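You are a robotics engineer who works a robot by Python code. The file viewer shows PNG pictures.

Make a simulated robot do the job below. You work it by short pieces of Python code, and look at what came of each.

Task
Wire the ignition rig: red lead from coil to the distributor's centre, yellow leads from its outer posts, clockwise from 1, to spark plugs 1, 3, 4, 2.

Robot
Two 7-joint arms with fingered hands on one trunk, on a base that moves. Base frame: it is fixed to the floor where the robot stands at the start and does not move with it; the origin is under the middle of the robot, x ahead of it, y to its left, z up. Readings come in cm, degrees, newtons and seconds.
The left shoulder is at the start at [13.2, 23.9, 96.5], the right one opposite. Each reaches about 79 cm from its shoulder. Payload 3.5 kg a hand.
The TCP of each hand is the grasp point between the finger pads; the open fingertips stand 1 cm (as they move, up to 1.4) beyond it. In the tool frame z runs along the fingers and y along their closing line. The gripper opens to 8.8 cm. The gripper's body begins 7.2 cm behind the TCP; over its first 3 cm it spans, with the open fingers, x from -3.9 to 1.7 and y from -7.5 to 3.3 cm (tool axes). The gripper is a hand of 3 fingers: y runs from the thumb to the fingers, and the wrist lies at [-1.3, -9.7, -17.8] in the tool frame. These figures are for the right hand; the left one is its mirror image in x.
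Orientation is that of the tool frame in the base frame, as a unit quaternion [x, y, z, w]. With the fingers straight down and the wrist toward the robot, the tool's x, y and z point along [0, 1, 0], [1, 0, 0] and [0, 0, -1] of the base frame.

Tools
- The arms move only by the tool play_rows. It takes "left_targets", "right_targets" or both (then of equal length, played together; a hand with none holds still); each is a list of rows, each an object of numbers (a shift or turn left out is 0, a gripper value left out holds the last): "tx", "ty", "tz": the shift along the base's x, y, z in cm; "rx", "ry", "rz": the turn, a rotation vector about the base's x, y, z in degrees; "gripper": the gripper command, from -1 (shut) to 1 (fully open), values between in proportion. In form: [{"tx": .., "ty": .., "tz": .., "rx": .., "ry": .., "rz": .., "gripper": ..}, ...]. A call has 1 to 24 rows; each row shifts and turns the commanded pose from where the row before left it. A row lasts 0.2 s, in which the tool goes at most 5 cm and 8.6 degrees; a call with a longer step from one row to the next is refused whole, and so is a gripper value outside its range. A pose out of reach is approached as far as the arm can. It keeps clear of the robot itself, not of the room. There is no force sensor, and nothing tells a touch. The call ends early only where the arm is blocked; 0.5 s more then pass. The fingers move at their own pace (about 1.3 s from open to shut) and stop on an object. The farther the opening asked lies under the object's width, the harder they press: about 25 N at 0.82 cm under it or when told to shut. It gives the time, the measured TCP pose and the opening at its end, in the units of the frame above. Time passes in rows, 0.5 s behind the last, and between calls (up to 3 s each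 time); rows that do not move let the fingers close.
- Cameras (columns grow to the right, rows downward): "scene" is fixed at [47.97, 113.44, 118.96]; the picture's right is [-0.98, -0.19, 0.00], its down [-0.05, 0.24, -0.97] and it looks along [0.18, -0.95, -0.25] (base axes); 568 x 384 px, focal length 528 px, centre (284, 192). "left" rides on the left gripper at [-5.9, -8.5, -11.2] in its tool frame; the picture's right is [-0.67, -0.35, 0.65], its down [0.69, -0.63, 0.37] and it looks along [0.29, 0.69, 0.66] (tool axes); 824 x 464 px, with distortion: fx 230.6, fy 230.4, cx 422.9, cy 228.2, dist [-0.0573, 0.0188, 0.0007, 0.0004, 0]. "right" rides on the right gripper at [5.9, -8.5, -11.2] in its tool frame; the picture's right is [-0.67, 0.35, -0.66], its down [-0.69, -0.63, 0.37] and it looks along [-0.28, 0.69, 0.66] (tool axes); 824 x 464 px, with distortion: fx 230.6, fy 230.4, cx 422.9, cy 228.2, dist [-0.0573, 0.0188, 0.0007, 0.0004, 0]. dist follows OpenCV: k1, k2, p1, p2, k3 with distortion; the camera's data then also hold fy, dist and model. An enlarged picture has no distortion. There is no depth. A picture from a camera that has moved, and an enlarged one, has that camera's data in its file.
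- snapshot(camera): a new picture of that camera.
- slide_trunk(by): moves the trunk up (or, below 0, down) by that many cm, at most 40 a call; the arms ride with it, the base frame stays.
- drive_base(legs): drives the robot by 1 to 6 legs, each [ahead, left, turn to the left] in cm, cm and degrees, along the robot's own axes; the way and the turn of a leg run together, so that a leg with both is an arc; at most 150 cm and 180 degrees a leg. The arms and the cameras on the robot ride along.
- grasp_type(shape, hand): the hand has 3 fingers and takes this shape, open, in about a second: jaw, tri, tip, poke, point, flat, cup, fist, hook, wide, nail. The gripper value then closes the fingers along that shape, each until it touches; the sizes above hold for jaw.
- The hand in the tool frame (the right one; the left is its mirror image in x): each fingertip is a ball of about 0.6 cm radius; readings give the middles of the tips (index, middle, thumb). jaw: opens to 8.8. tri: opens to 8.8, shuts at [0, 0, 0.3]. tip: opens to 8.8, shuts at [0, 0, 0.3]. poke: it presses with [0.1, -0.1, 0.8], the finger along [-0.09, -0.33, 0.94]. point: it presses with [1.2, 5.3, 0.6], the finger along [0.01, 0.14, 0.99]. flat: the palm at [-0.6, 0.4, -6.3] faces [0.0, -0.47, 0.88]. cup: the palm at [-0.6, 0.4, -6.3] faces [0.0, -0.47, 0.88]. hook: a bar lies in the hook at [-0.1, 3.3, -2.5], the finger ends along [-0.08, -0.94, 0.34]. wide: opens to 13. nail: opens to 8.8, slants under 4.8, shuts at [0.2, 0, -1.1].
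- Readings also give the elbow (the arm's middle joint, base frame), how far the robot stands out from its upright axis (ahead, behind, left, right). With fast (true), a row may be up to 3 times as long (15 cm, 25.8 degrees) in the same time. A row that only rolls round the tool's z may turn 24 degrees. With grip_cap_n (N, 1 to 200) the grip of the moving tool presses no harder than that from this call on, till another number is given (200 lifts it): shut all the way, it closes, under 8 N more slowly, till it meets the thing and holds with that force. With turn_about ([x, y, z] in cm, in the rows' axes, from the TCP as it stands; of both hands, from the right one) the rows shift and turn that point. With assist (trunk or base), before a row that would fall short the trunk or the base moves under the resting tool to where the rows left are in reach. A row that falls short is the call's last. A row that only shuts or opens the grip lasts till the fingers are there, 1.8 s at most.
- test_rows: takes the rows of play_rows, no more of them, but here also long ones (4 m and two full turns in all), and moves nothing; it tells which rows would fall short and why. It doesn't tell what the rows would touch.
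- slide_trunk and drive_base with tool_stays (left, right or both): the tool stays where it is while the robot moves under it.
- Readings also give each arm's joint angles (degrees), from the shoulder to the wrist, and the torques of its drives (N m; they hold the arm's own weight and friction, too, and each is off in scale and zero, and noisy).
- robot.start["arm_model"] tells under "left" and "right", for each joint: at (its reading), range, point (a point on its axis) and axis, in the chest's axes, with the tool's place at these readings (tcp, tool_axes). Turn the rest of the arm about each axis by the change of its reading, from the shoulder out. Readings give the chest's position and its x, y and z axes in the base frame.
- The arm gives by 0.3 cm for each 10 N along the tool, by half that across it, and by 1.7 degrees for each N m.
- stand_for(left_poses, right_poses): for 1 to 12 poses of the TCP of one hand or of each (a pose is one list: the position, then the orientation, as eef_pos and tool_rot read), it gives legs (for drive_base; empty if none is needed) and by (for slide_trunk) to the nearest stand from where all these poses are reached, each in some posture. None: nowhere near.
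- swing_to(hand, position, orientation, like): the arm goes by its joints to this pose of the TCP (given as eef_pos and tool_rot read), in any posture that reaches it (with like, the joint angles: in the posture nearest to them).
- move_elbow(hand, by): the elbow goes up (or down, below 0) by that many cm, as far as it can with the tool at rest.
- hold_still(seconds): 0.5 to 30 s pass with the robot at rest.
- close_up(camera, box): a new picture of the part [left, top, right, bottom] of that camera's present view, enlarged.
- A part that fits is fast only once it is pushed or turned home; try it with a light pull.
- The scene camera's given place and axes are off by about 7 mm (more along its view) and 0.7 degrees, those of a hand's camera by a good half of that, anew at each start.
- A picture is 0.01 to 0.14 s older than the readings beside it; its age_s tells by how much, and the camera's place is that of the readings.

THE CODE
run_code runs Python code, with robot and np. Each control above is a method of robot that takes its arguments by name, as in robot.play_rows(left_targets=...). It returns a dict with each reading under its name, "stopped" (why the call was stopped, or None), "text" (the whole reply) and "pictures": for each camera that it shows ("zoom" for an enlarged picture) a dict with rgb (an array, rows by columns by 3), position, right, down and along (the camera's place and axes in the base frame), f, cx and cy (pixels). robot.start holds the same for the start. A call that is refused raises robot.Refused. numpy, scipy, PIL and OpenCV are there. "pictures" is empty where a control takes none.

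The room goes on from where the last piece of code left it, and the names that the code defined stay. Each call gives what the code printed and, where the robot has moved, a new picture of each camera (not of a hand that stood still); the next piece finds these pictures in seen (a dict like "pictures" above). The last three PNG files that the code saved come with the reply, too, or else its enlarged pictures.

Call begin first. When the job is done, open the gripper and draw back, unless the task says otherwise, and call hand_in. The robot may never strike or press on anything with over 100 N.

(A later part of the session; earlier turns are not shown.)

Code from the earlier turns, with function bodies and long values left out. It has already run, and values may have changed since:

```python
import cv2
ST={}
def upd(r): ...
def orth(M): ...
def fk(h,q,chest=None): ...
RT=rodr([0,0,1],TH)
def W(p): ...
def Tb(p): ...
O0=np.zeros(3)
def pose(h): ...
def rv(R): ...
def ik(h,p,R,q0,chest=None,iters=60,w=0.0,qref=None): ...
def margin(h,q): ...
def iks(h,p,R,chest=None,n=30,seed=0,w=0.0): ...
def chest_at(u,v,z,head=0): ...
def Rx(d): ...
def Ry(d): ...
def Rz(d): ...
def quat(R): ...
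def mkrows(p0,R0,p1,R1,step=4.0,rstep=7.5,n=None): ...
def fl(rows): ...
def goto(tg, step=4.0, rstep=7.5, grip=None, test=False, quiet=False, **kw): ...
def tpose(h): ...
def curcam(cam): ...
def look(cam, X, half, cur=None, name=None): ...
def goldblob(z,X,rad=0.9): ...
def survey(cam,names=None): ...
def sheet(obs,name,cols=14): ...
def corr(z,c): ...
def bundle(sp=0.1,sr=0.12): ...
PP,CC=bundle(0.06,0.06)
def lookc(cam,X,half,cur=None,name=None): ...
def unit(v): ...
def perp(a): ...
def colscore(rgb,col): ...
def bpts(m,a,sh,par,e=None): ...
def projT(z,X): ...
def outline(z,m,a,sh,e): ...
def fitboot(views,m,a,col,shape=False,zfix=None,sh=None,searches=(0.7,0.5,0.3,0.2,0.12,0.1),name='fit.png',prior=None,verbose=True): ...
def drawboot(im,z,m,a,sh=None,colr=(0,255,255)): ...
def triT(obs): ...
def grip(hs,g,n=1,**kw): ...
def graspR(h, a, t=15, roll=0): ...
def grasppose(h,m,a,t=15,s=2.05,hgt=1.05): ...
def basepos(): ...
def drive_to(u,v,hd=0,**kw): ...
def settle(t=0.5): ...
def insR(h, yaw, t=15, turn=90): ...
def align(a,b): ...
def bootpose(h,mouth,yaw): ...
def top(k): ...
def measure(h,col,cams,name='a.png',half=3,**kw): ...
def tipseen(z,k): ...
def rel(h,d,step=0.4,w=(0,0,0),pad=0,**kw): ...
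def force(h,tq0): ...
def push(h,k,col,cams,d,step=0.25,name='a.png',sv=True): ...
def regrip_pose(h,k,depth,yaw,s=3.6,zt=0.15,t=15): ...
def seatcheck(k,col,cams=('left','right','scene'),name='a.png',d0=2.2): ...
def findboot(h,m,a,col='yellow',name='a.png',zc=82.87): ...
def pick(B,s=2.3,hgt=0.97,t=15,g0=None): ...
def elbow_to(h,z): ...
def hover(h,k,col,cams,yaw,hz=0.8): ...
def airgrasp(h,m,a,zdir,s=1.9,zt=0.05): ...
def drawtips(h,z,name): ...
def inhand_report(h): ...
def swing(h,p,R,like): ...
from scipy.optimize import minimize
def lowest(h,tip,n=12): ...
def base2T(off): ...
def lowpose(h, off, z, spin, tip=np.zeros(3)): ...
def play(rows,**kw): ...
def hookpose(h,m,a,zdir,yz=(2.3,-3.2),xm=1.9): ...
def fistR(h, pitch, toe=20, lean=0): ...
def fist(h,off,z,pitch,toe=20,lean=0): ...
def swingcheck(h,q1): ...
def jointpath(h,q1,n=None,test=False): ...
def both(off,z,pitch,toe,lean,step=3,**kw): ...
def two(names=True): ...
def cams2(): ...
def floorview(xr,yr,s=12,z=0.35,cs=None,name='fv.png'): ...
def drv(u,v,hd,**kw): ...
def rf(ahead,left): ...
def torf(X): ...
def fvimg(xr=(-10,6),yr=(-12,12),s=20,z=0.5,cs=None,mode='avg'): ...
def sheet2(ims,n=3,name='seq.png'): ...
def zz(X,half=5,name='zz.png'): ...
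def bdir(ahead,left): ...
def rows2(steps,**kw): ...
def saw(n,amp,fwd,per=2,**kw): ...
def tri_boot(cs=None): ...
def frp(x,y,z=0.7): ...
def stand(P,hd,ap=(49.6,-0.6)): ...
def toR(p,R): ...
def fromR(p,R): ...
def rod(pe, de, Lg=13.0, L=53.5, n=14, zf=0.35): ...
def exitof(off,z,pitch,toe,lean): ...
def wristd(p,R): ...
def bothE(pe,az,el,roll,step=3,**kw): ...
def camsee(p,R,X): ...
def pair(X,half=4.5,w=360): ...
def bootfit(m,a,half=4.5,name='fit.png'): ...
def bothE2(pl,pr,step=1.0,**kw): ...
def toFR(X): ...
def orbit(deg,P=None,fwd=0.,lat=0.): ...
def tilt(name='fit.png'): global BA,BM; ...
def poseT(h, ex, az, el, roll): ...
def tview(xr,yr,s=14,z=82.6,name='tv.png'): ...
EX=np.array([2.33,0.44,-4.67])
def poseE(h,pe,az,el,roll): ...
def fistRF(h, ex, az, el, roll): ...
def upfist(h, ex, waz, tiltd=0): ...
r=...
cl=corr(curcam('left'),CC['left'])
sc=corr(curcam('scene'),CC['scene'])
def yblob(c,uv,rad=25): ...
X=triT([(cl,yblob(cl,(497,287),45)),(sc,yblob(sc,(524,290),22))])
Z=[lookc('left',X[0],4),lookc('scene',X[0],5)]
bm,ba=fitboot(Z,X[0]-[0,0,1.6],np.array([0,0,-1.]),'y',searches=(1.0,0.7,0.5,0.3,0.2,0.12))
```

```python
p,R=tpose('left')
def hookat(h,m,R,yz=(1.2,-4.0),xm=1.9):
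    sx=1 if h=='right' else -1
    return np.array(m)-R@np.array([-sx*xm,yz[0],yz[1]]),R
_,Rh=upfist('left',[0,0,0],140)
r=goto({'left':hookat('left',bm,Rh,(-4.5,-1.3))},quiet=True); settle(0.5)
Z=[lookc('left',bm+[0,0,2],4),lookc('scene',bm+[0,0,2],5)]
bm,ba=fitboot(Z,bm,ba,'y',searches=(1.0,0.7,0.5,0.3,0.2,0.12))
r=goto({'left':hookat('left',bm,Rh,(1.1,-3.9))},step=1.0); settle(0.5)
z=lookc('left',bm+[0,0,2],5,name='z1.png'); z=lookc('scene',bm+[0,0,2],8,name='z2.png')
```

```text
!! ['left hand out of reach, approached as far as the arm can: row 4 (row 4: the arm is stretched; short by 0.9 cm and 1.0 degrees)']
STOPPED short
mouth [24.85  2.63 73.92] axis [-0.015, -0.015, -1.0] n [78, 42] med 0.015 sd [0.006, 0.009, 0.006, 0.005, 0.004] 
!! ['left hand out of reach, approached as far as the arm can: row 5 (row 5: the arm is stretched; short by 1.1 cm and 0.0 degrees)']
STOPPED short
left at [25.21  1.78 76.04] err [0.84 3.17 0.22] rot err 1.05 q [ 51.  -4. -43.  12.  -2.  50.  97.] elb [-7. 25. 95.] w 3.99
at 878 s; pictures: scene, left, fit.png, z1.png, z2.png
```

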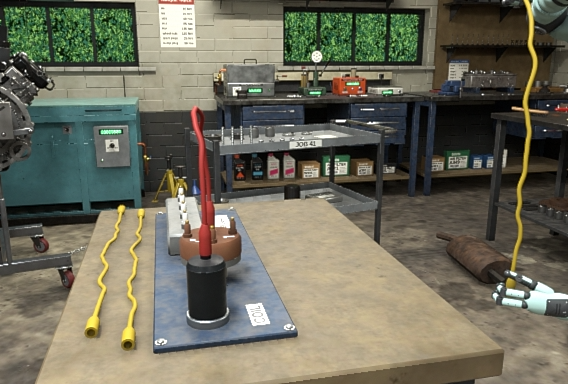

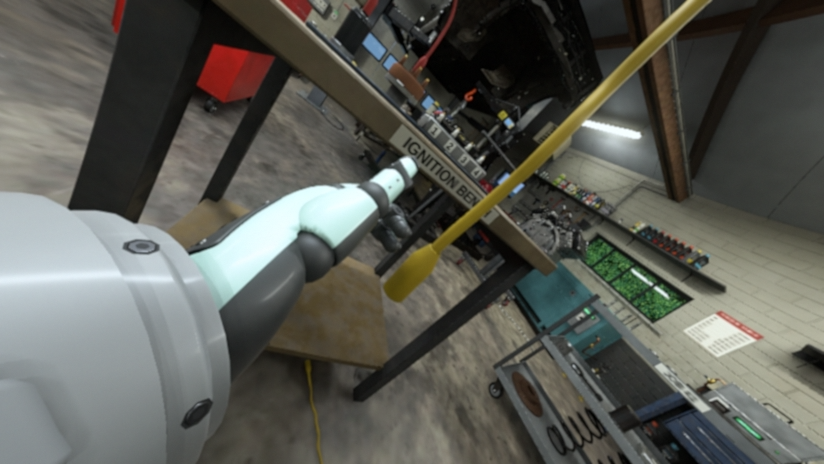

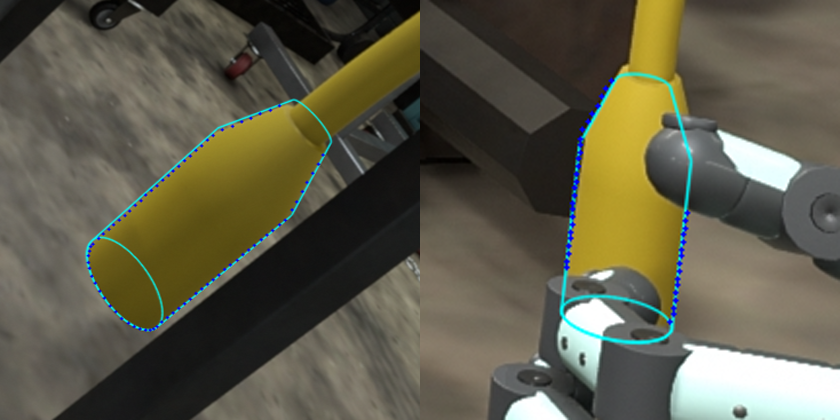

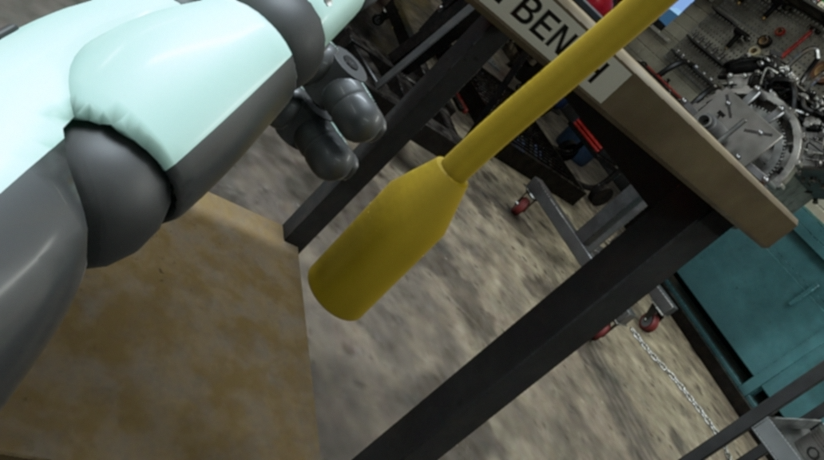

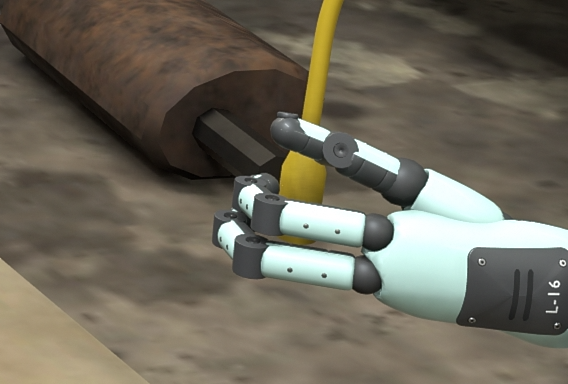

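```python
p,R=tpose('left'); want=p+R@np.array([1.9,1.1,-3.9]); d=want-bm; print(d)
r=rel('right',d,step=0.3); settle(1.5)
z=lookc('left',want+[0,0,2],5,name='z0.png')
r=grip(['left'],-1,3,grip_cap_n=12); settle(3.0); print(ST['left_fingertips'])
settle(2.0); print(ST['left_fingertips'])
z=lookc('left',want+[0,0,2],5,name='z1.png'); z=lookc('scene',want+[0,0,2],8,name='z2.png')
```

```text
[0.76 3.19 0.25]
[[-0.61, -0.04, -4.42], [0.99, -0.12, -4.95], [-4.14, 4.09, -3.47]]
[[-0.62, -0.13, -4.47], [0.95, -0.11, -5.0], [-4.14, 4.09, -3.47]]
at 889 s; pictures: scene, right, left, z0.png, z1.png, z2.png
```

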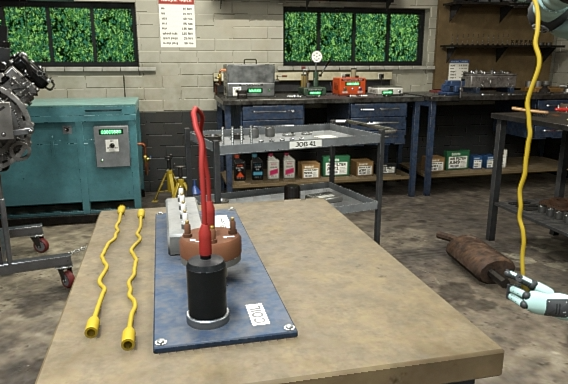

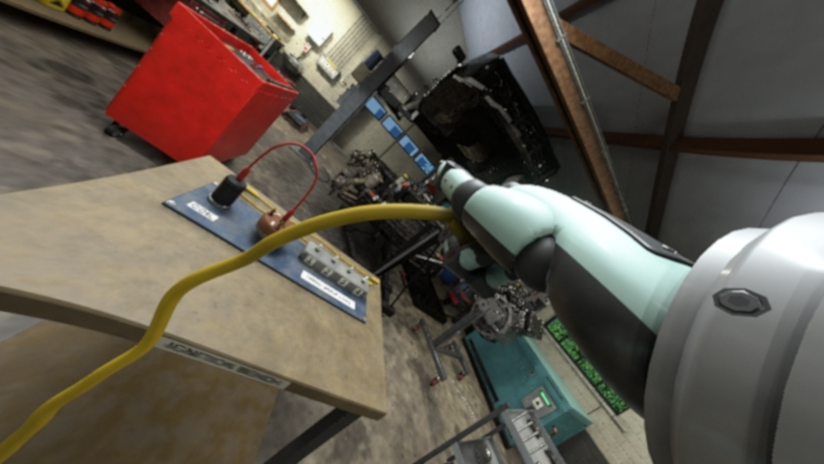

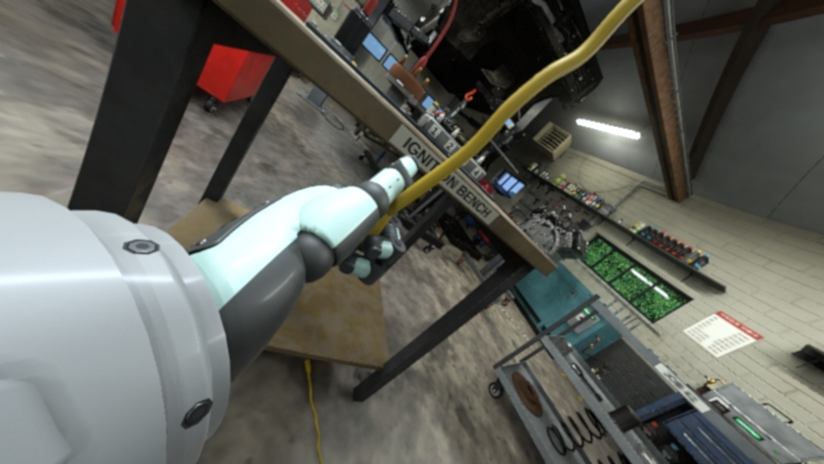

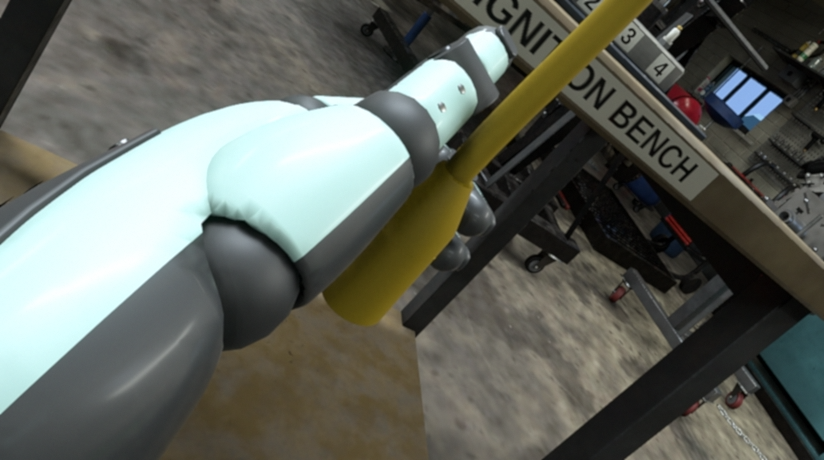

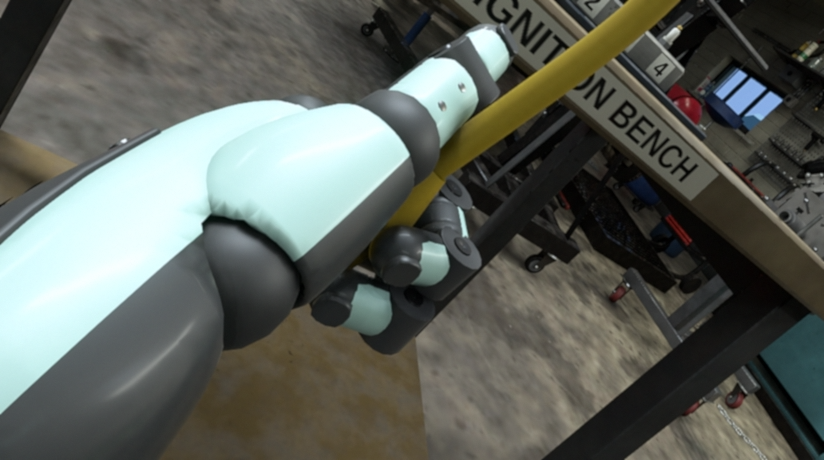

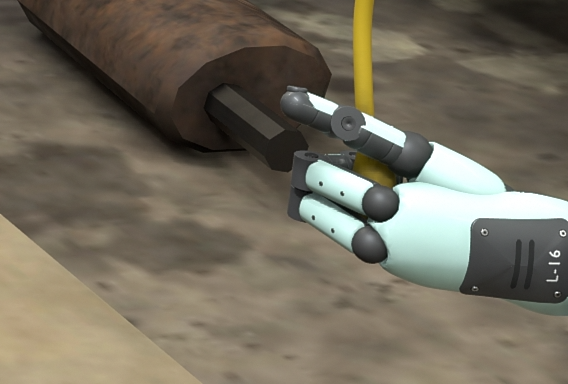

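```python
r=goto({'left':upfist('left',[50,8,90],150),'right':fistRF('right',[52,-14,118],50,-10,-55)},quiet=True)
print(ST['left_joint angles'],ST['right_joint angles'],ST['left_fingertips'])
tg={'left':fistRF('left',[48,12,95],0,10,50),'right':fistRF('right',[54,-12,98],0,0,30)}
r=goto(tg,test=True,quiet=True)
if 'every row' in r['text']: r=goto(tg)
settle(1.0); print(ST['left_fingertips'],ST['right_fingertips'])
```

```text
[15.0, 20.8, -29.9, 96.8, 9.6, -2.7, 103.4] [124.5, 52.5, -96.0, 108.5, 124.4, -132.2, 158.1] [[-0.56, -0.24, -4.68], [0.89, -0.32, -5.19], [-4.14, 4.09, -3.47]]
every row is in reach
left fingertips at the last pose, as now bent (base frame): [[3.9, 23.7, 95.4], [2.3, 23.6, 95.2], [8.3, 24.3, 91.8]]
right fingertips at the last pose, as now bent (base frame): [[19.1, 4.1, 99.1], [18.0, 3.2, 99.2], [21.6, 5.1, 93.9]]
left at [12.43 15.6  95.16] err [ 0.02 -0.18  0.04] rot err 0.46 q [ 44.  58. -44. 110. 116. -56. 138.] elb [-11.  54. 104.] w 0.03
right at [18.54  0.91 96.94] err [ 0.05 -0.1   0.03] rot err 0.44 q [ 80.  59. -74.  95. 130. -66. 152.] elb [ -2. -34. 116.] w 0.01
[[-0.56, -0.51, -5.04], [0.78, -0.48, -5.56], [-4.14, 4.09, -3.47]] [[0.61, -0.64, -5.29], [-0.85, -0.49, -5.68], [3.3, 4.39, -3.77]]
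at 896 s; pictures: scene, right, left
```

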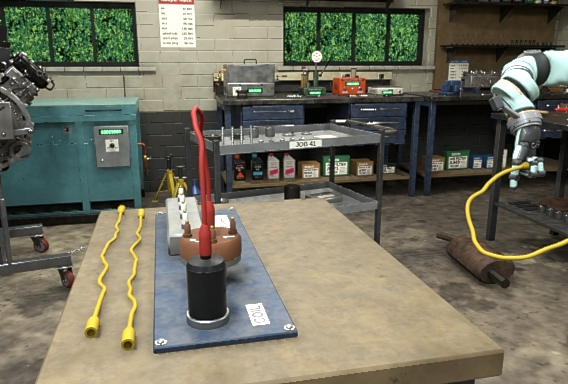

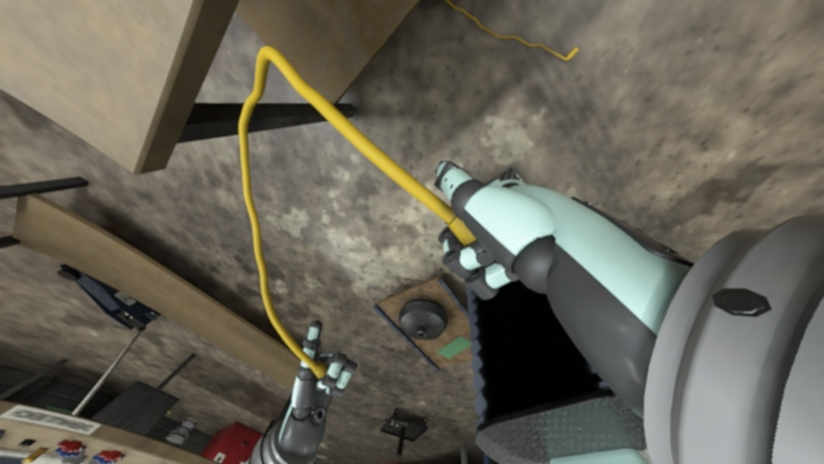

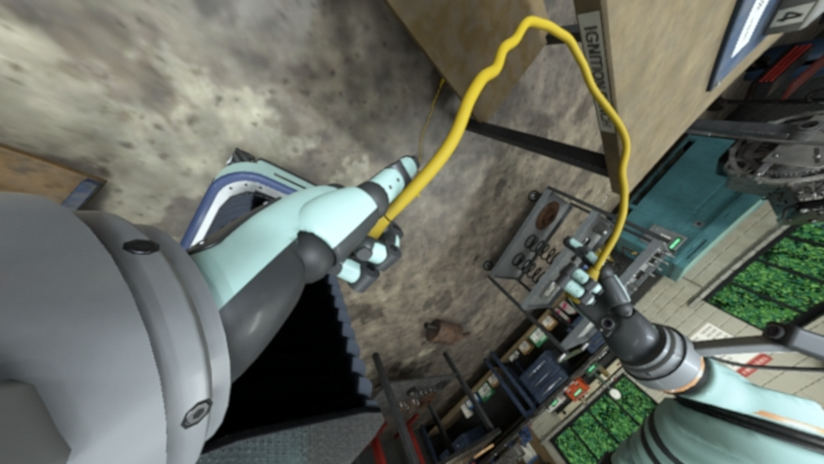

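```python
for dl,rl,rr in [(10,50,25),(10,65,25),(12,60,15)]:
    tg={'left':fistRF('left',[57-dl,2,101],-15,5,rl),'right':fistRF('right',[57,-1,99],0,8,rr)}
    print(dl,rl,rr); r=goto(tg,test=True,quiet=True)
```

```text
10 50 25
every row is in reach
left fingertips at the last pose, as now bent (base frame): [[6.6, 15.2, 101.8], [5.2, 15.5, 101.6], [10.8, 14.1, 97.6]]
right fingertips at the last pose, as now bent (base frame): [[17.2, 15.5, 99.9], [16.0, 14.6, 99.7], [20.5, 16.4, 95.1]]
10 65 25
every row is in reach
left fingertips at the last pose, as now bent (base frame): [[6.6, 15.4, 101.6], [5.2, 15.7, 101.4], [10.9, 13.2, 98.0]]
right fingertips at the last pose, as now bent (base frame): [[17.2, 15.5, 99.9], [16.0, 14.6, 99.7], [20.5, 16.4, 95.1]]
12 60 15
every row is in reach
left fingertips at the last pose, as now bent (base frame): [[4.8, 14.5, 101.7], [3.3, 14.8, 101.5], [9.1, 12.7, 97.8]]
right fingertips at the last pose, as now bent (base frame): [[17.1, 15.7, 99.9], [15.9, 14.8, 99.8], [20.8, 15.7, 95.2]]
at 896 s; pictures: scene
```

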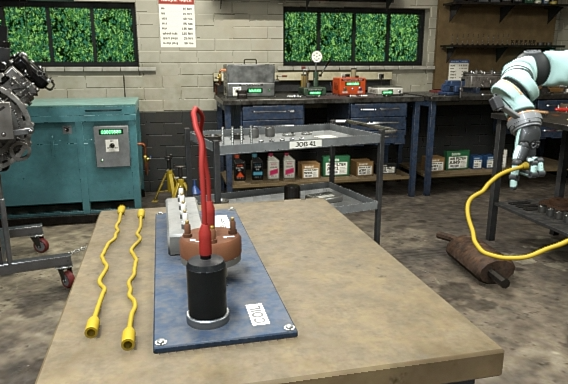

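```python
tg={'left':fistRF('left',[47,5,102],-15,8,55),'right':fistRF('right',[57,-1,100],0,10,20)}
r=goto(tg,step=2.5); settle(1.0)
sc=corr(curcam('scene'),CC['scene'])
z=lookc('scene',np.array([30,8,95.]),22,name='z2.png')
```

```text
left at [ 10.43   9.54 102.64] err [ 0.17 -0.08  0.03] rot err 0.26 q [ 56.  51. -45. 105. 134. -69. 137.] elb [ -5.  50. 106.] w 0.03
right at [21.72 12.03 97.53] err [-0.12  0.27 -0.23] rot err 0.32 q [ 92.  41. -81.  87. 112. -64. 170.] elb [  3. -23. 118.] w 0.01
at 899 s; pictures: scene, right, left, z2.png
```

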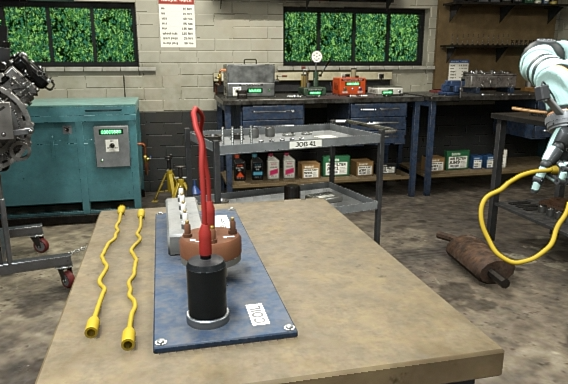

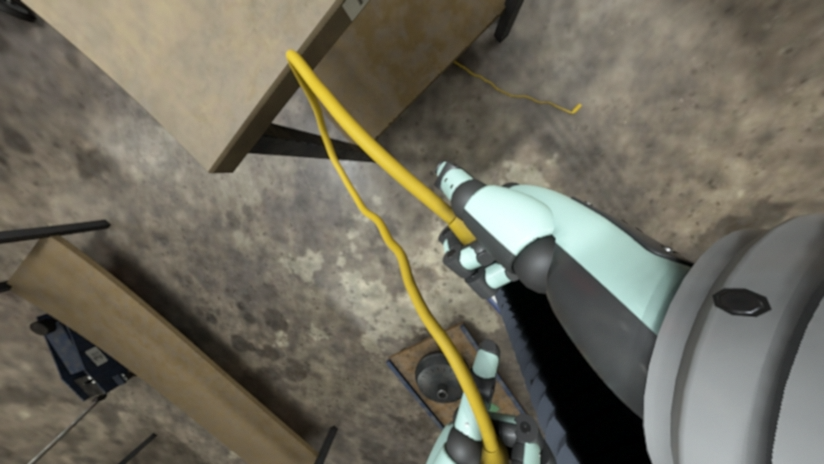

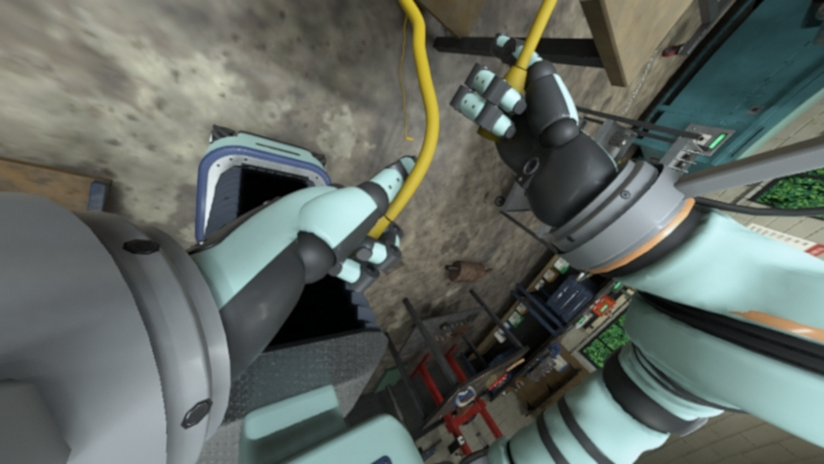

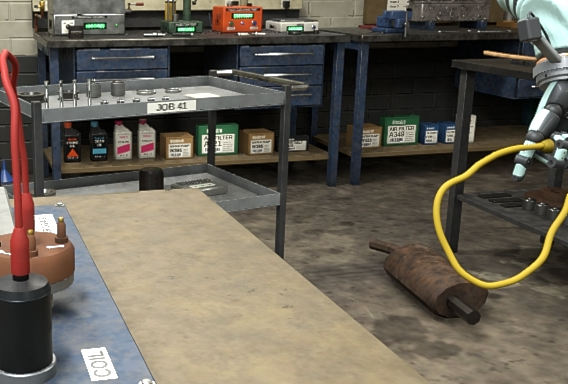

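```python
def planar(L,p1,th1,n=30):
    ds=L/n
    def P(th): return np.cumsum(np.c_[np.cos(th),np.sin(th)]*ds,0)
    def E(th):
        a=np.diff(np.r_[0,th,th1]); w=np.ones(n+1); w[0]=0.6; w[-1]=2
        return (w*a**2).sum()/ds+5*((P(th)[-1]-p1)**2).sum()
    s=minimize(E,np.pi*(0.5-1.1*np.cos(np.linspace(0,np.pi,n))*np.sin(np.linspace(0.5,np.pi-0.5,n))**0.5*0.75),method='BFGS'); return s.x,P(s.x),ds
for ext in [7,9]:
    th,P_,ds=planar(58.5-ext,np.array([-2.3,1.3]),np.pi)
    k=np.diff(th)/ds; A=np.c_[np.ones(len(k)),P_[:-1]]; co=np.linalg.lstsq(A,k,rcond=None)[0]
    p=P_[-1].copy(); t=np.pi
    for i in range(ext*4): t+=(co@[1,*p])*0.25; p+=0.25*np.array([np.cos(t),np.sin(t)])
    print(ext,'left exit',np.round(p,1),'az',np.degrees(t-np.pi).round(0),'nose',np.round(P_[np.argmax(np.linalg.norm(P_,axis=1))],1),'ymin/max',P_[:,1].min().round(1),P_[:,1].max().round(1),'F',(np.hypot(co[1],co[2])*8000).round(0))
tg={'left':fistRF('left',[48,6,107],-35,20,55),'right':fistRF('right',[57,-1,106],0,20,20)}
r=goto(tg,step=2.5); settle(0.5)
z=lookc('scene',np.array([35,8,95.]),22,name='z2.png')
```

```text
7 left exit [-8.1  4.5] az -61.0 nose [20.6  0.8] ymin/max -4.4 6.8 F 107.0
9 left exit [-8.5  6.6] az -87.0 nose [19.8  0.9] ymin/max -4.1 6.6 F 116.0
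left at [  9.95  12.13 107.1 ] err [-0.16  0.02  0.01] rot err 0.46 q [ 61.  48. -41.  93. 153. -91. 119.] elb [ -3.  49. 108.] w 0.03
right at [ 22.27  11.58 103.61] err [ 0.01 -0.18  0.16] rot err 0.62 q [103.  46. -89.  94. 108. -56. 172.] elb [  1. -24. 125.] w 0.01
at 901 s; pictures: scene, right, left, z2.png
```

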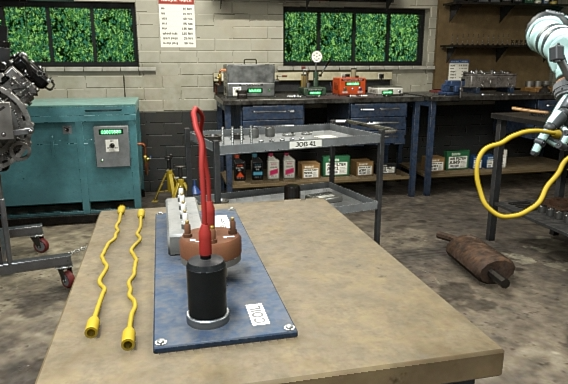

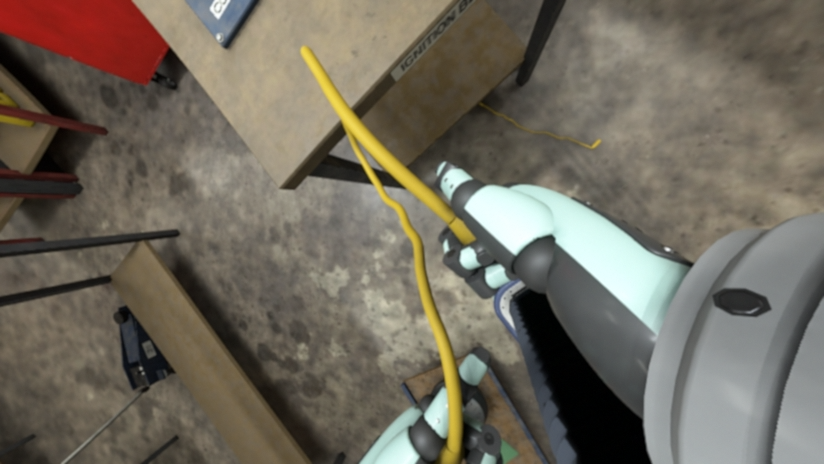

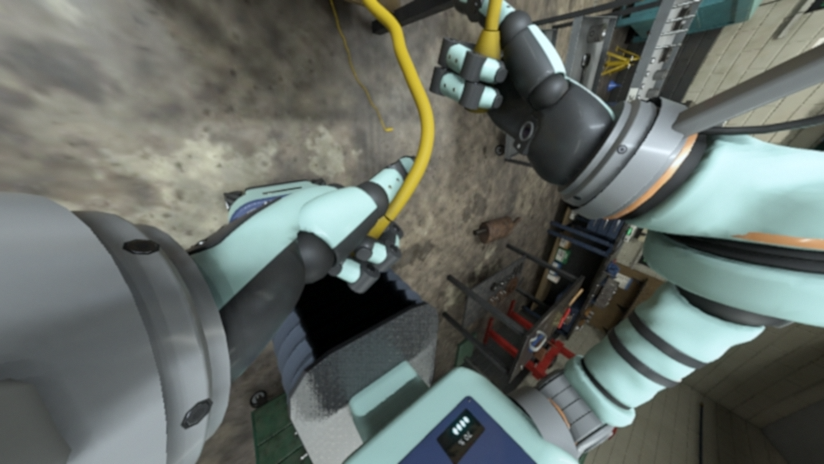

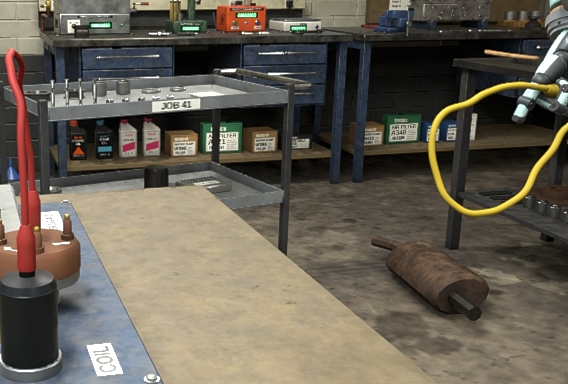

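```python
def pairpose(ex,azr=30,off=(-8.6,8.0,0),azl=-65,elr=0,ell=0,rr=45,rl=40,fr=True):
    exl=np.array(ex,float)+Rz(azr)@np.array(off,float)
    f=fistRF if fr else poseT
    return {'right':f('right',ex,azr,elr,rr),'left':f('left',exl,azr+azl,ell,rl)}
tg=pairpose([57,-4,106],elr=12,ell=12)
r=goto(tg,test=True,quiet=True)
if 'every row' in r['text']: r=goto(tg,step=2.5)
settle(0.5)
z=lookc('scene',np.array([35,8,95.]),22,name='z2.png')
```

```text
every row is in reach
left fingertips at the last pose, as now bent (base frame): [[6.6, 11.9, 106.5], [5.3, 12.6, 106.3], [10.8, 10.1, 102.6]]
right fingertips at the last pose, as now bent (base frame): [[19.4, 11.7, 106.7], [19.0, 10.4, 106.3], [20.6, 15.4, 102.2]]
right at [ 19.67   7.22 105.51] err [ 0.2  -0.13 -0.13] rot err 0.30 q [ 84.  44. -64.  70. 158. -89. 118.] elb [  2. -27. 115.] w 0.01
left at [  7.65   4.46 104.89] err [-0.21 -0.04 -0.35] rot err 0.67 q [ 75.  44. -53. 102. 136. -83. 141.] elb [  0.  45. 111.] w 0.03
at 903 s; pictures: scene, right, left, z2.png
```

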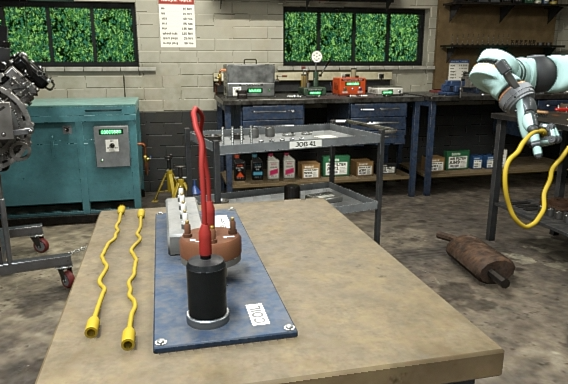

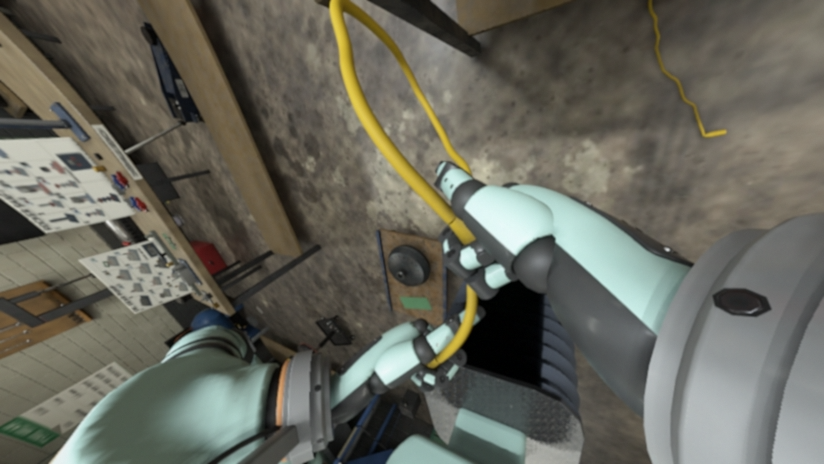

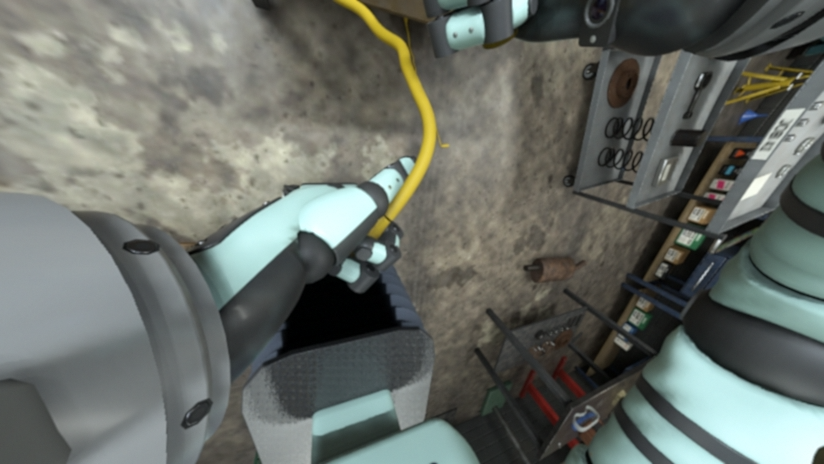

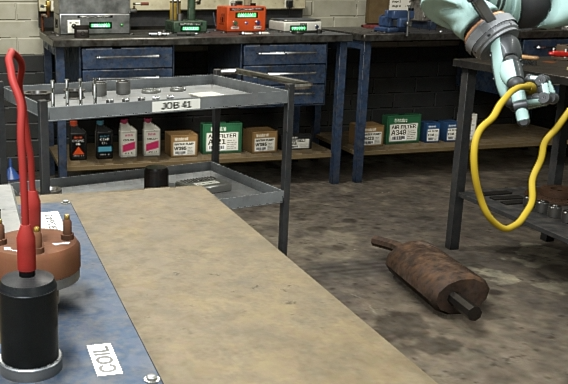

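```python
drv(0,6,0)
r=goto(pairpose([56,-4,99],elr=12,ell=12),step=2,quiet=True)
upd(robot.drive_base(legs=[[-5,0,0]]))
r=goto(pairpose([55,-4,94],elr=8,ell=8),step=1.5,quiet=True)
upd(robot.drive_base(legs=[[-3,0,0]]))
r=goto(pairpose([54,-4,89.5],elr=0,ell=0),step=1.5); settle(0.5)
z=lookc('scene',np.array([52,8,88.]),20,name='z2.png')
```

```text
base [0.2 6.1 0.4] None
right at [42.01  5.42 89.76] err [-0.22 -0.08  0.13] rot err 0.08 q [ 69.  34. -63.  62. 148. -92. 117.] elb [ 26. -26. 106.] w 0.01
left at [30.75  2.73 89.11] err [ 0.17  0.1  -0.11] rot err 0.40 q [ 63.  38. -63.  94. 129. -80. 134.] elb [ 24.  42. 104.] w 0.03
at 913 s; pictures: scene, right, left, z2.png
```

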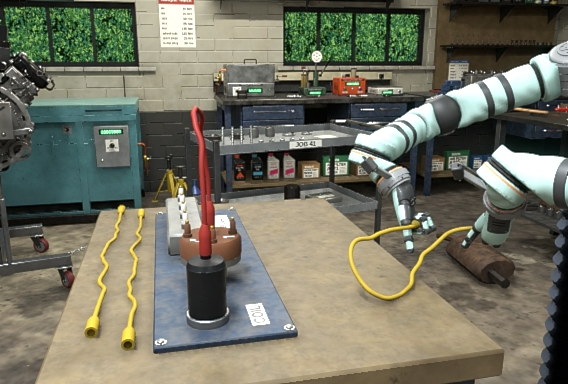

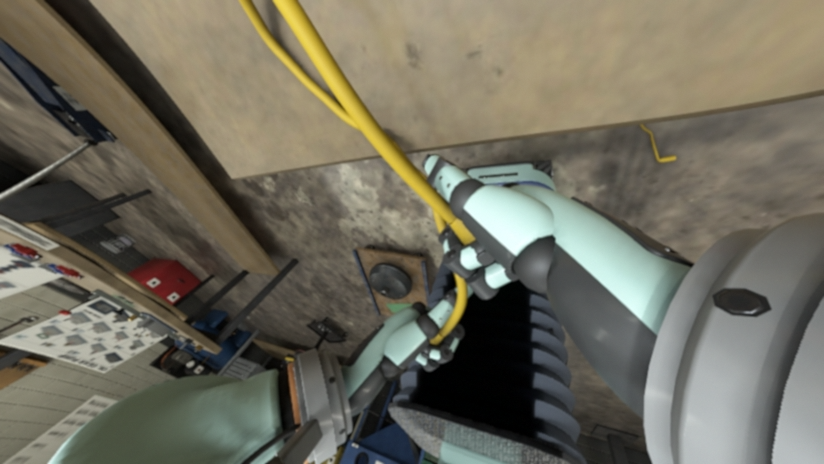

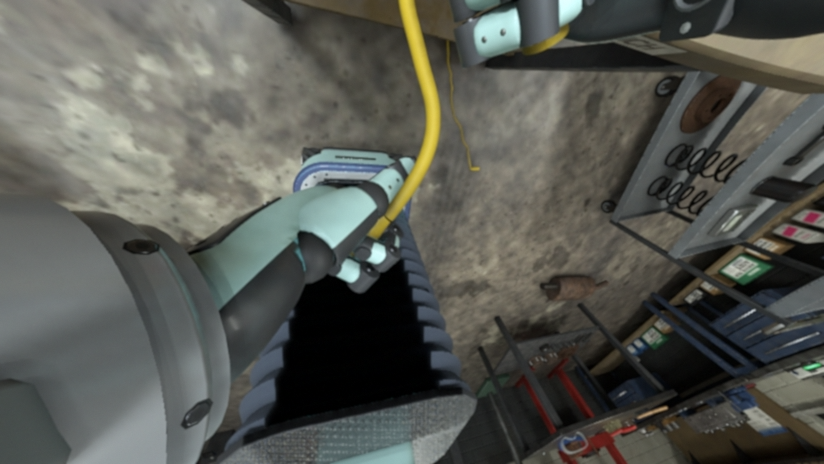

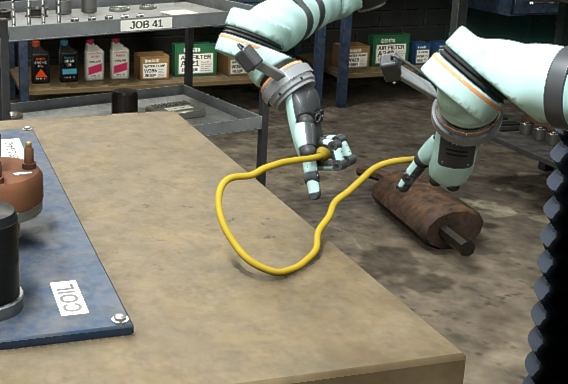

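```python
print(basepos())
r=goto(pairpose([43.5,2,88],off=(-8.6,8.5,0.5),fr=False),step=1.2,quiet=True)
r=goto(pairpose([43.5,2,83.8],off=(-8.6,8.5,0.7),fr=False),step=1.0); settle(0.5)
z=lookc('scene',np.array([50,8,85.]),18,name='z2.png')
```

```text
(np.float64(-7.40219571127498), np.float64(6.173661689142213), 0.5)
right at [39.22  5.02 83.79] err [ 0.09  0.12 -0.14] rot err 0.45 q [ 62.  34. -64.  65. 142. -85. 112.] elb [ 24. -27. 103.] w 0.01
left at [27.15  2.51 84.21] err [-0.05 -0.05 -0.01] rot err 0.35 q [ 57.  37. -66.  96. 122. -75. 131.] elb [ 22.  41. 101.] w 0.03
at 916 s; pictures: scene, right, left, z2.png
```

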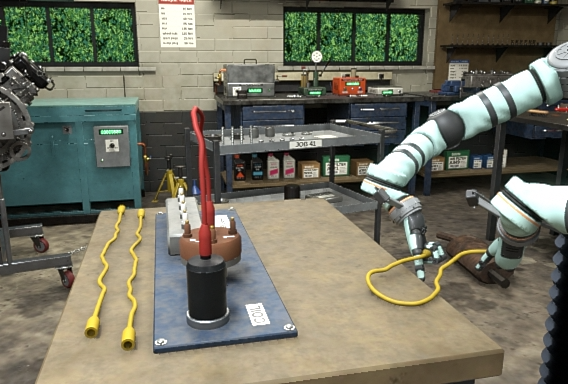

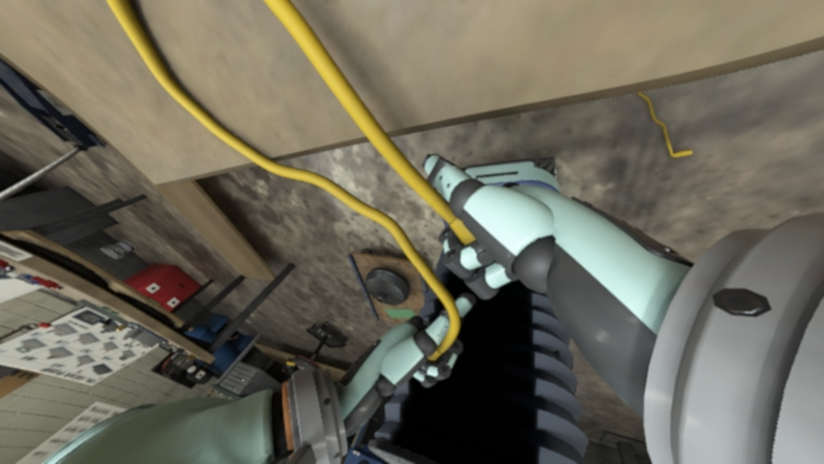

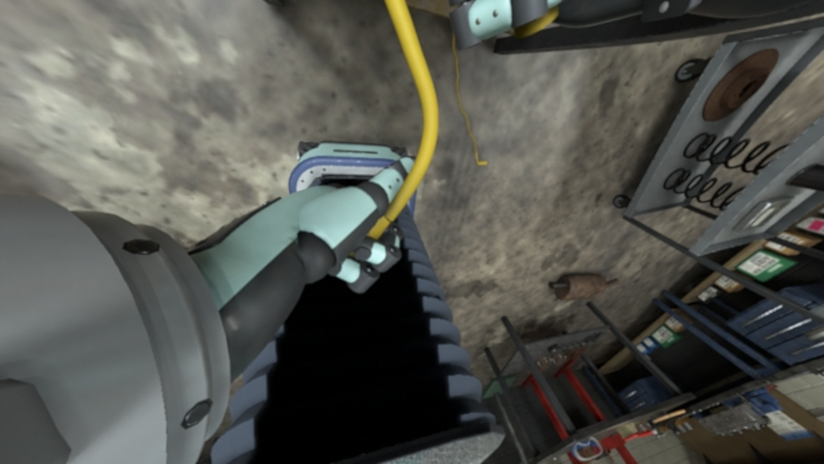

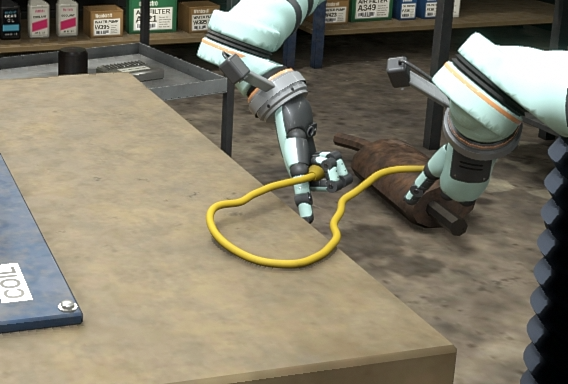

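```python
def ymask(c):
    im=c['rgb'].astype(float); return ((im[...,0]>1.9*im[...,2]+10)&(im[...,1]>1.6*im[...,2]+8)&(im[...,0]>60)&(im[...,1]>0.68*im[...,0]))
def projN(c,X):
    Xb=X@RT.T+O0 if np.allclose(W(np.array([1.,2,3])),RT@np.array([1.,2,3])+O0) else np.array([W(x) for x in X])
    d=Xb-np.array(c['position']); x=d@np.array(c['right']); y=d@np.array(c['down']); z=d@np.array(c['along']); z=np.where(z>0.1,z,np.nan)
    x,y=x/z,y/z
    if c.get('dist') is not None and np.any(c['dist']):
        k1,k2,p1,p2,k3=c['dist']; r2=x*x+y*y; f=1+k1*r2+k2*r2*r2
        x,y=x*f+2*p1*x*y+p2*(r2+2*x*x),y*f+p1*(r2+2*y*y)+2*p2*x*y
    return np.c_[c['f']*x+c['cx'],c.get('fy',c['f'])*y+c['cy']]
def carve(views,X,dil=1):
    ok=np.ones(len(X),bool)
    for c in views:
        m=cv2.dilate(ymask(c).astype(np.uint8),np.ones((2*dil+1,2*dil+1),np.uint8))>0; uv=projN(c,X); g=np.isfinite(uv).all(1); uv=np.nan_to_num(uv).round().astype(int)
        g&=(uv[:,0]>=0)&(uv[:,1]>=0)&(uv[:,0]<m.shape[1])&(uv[:,1]<m.shape[0]); h=np.zeros(len(X),bool); h[g]=m[uv[g,1],uv[g,0]]; ok&=h
    return X[ok]
from scipy.cluster.hierarchy import fclusterdata
def strands(h='right',xs=range(-6,9,2),views=None):
    p,R=tpose(h)
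    views=views or [corr(curcam(h),CC[h]),lookc('scene',p,12)]
    for x in xs:
        yy,zz_=np.mgrid[-6:10:0.15,-9:8:0.15]; T=np.c_[np.full(yy.size,x),yy.ravel(),zz_.ravel()]
        K=(carve(views,T@R.T+p)-p)@R
        if len(K)<3: print(x,'-'); continue
        lab=fclusterdata(K,0.4,criterion='distance'); print(x,[ (np.round(K[lab==l].mean(0)[1:],1).tolist(),int((lab==l).sum())) for l in set(lab)])
strands(); print(np.round(tpose('right')[1],2))
```

```text
-6 [([-0.9, 2.2], 57)]
-4 [([-0.5, 0.2], 42)]
-2 [([0.0, -0.3], 40)]
0 [([0.5, -0.3], 39), ([3.5, -2.1], 62)]
2 [([0.0, -4.7], 37), ([5.0, -1.3], 113), ([0.9, -0.4], 33)]
4 [([5.8, -0.5], 61), ([1.4, 0.0], 43), ([-1.3, -3.2], 44), ([0.2, -4.7], 26)]
6 [([-0.1, -4.9], 29), ([-1.4, -2.6], 23), ([6.0, -0.4], 57), ([1.4, 0.9], 36)]
8 [([-0.2, -5.1], 31), ([-1.8, -2.2], 21), ([1.8, 2.0], 70), ([6.0, -0.5], 59)]
[[ 0.87  0.03 -0.49]
 [ 0.49 -0.06  0.87]
 [-0.   -1.   -0.06]]
at 916 s; pictures: 1662_zoom.png
```

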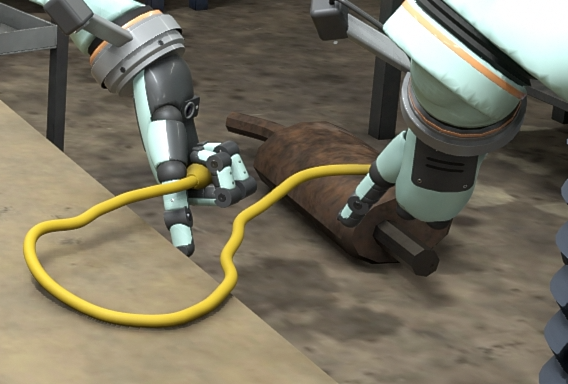

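```python
pr,Rr_=tpose('right'); pl,Rl=tpose('left')
d=Rr_@np.array([0,1.0,-3.7])
th=pl+Rl@np.array(ST['left_fingertips'][2])+d; print('left thumb in right frame',np.round(Rr_.T@(th-pr),1))
r=goto({'left':(pl+d,Rl)},step=1.0,test=True,quiet=True)
if 'every row' in r['text']:
    r=goto({'left':(pl+[0,0,-0.5],Rl),'right':(pr+[0,0,-0.5],Rr_)},step=0.5,quiet=True)
    r=grip(['right'],1,2); print(ST['right_fingertips'])
    r=goto({'left':(pl+[0,0,-0.5]+Rr_@np.array([0,0.2,-3.0]),Rl)},step=1.2,quiet=True); print(ST['right_fingertips'])
    r=goto({'left':(pl+[0,0,-0.5]+d,Rl)},step=1.2,quiet=True)
    z1=lookc('right',pr+Rr_@np.array([1,1,-3.5]),5,name='z1.png'); z2=lookc('scene',pr,10,name='z2.png')
    strands(xs=[-2,0,2,4,6],views=[z1,z2]); print(ST['right_fingertips'])
```

```text
left thumb in right frame [-6.3  4.  -1.8]
every row is in reach
left fingertips at the last pose, as now bent (base frame): [[28.5, 15.7, 84.7], [27.2, 16.4, 84.8], [31.8, 14.0, 79.9]]
[[0.63, 2.75, -1.33], [-0.93, 3.1, -0.88], [4.02, 3.99, -3.48]]
[[0.63, 2.75, -1.33], [-0.93, 3.1, -0.88], [4.13, 4.02, -3.49]]
-2 [([0.3, -3.1], 58)]
0 [([0.2, -3.4], 174)]
2 [([0.2, -3.7], 243)]
4 [([2.6, -3.9], 39), ([-0.0, -5.4], 27), ([-0.4, -2.9], 66)]
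6 [([-1.3, -3.0], 26), ([-0.2, -1.8], 26)]
[[0.63, 2.75, -1.33], [-0.93, 3.1, -0.88], [4.18, 4.02, -3.38]]
at 921 s; pictures: scene, right, left, z1.png, z2.png
```

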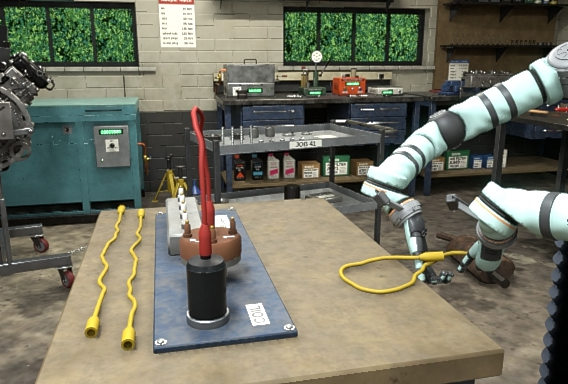

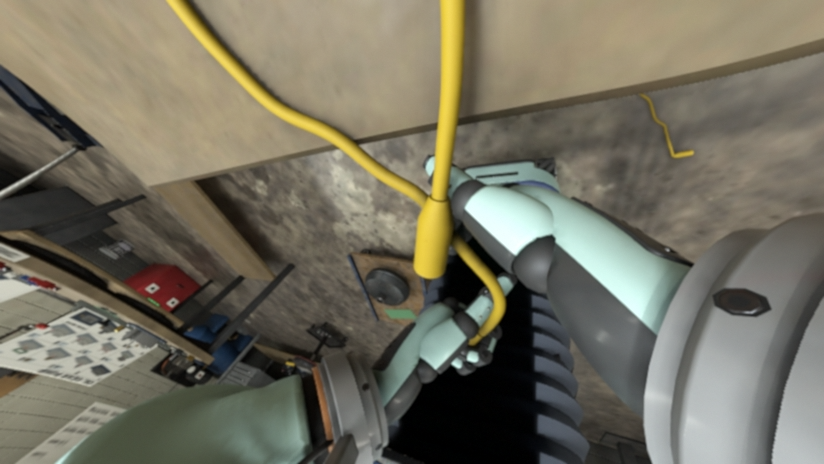

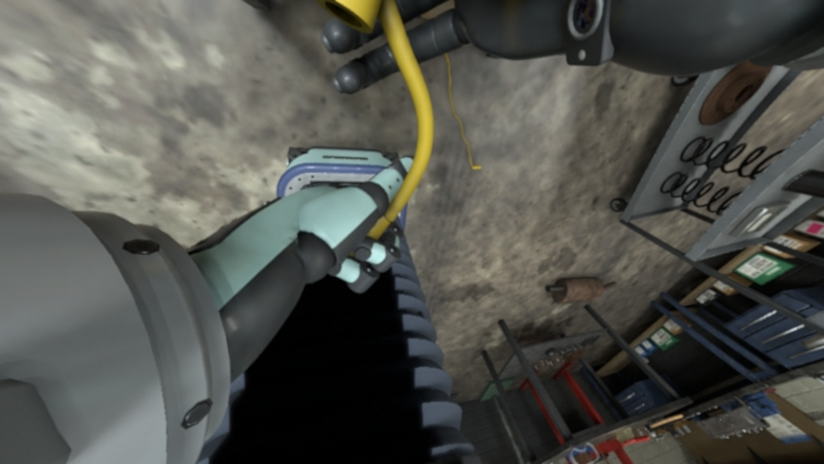

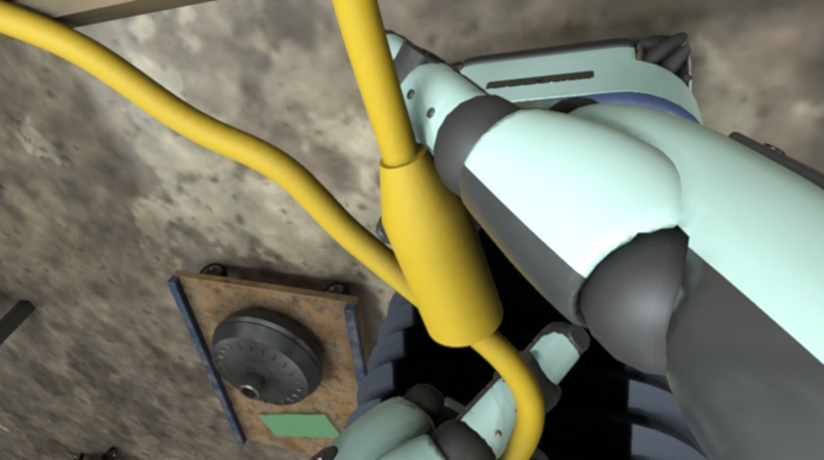

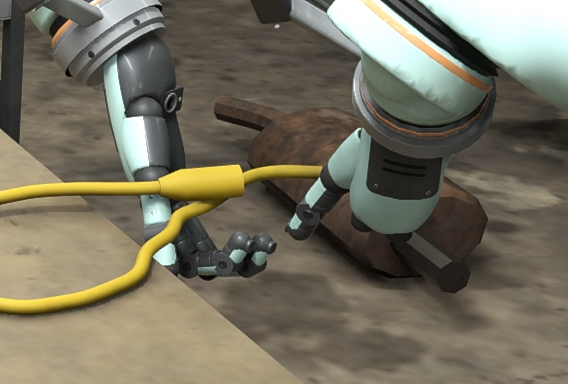

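```python
pr,Rr_=tpose('right')
z1=lookc('right',pr+Rr_@np.array([1,1,-3.5]),5); z2=lookc('scene',pr,10)
nk=triT([(z1,(401,157)),(z2,(162,185))]); mo=triT([(z1,(466,330)),(z2,(243,181))])
print(np.round(Rr_.T@(nk[0]-pr),2),np.round(Rr_.T@(mo[0]-pr),2),nk[1],mo[1])
nT=Rr_.T@(nk[0]-pr)
R2=Rz(-27)@Rr_; p2=nk[0]-R2@np.array([2.5,nT[1],nT[2]])
r=goto({'right':(p2,R2)},step=1.0,rstep=5,test=True,quiet=True)
if 'every row' in r['text']:
    r=goto({'right':(p2,R2)},step=1.0,rstep=5)
    pr,Rr_=tpose('right'); z1=lookc('right',pr+Rr_@np.array([1,1,-3.5]),5,name='z1.png'); z2=lookc('scene',pr,10,name='z2.png')
```

```text
[ 2.93  0.49 -4.77] [-1.65  0.78 -2.68] [0.09 0.09] [0.13 0.13]
every row is in reach
right fingertips at the last pose, as now bent (base frame): [[36.5, 21.8, 80.7], [35.0, 21.5, 80.3], [40.7, 21.4, 79.5]]
right at [41.33  6.73 83.37] err [-0.05 -0.16  0.09] rot err 0.37 q [ 57.  40. -65.  83. 121. -52. 131.] elb [ 22. -31. 102.] w 4.0
at 923 s; pictures: scene, right, z1.png, z2.png
```

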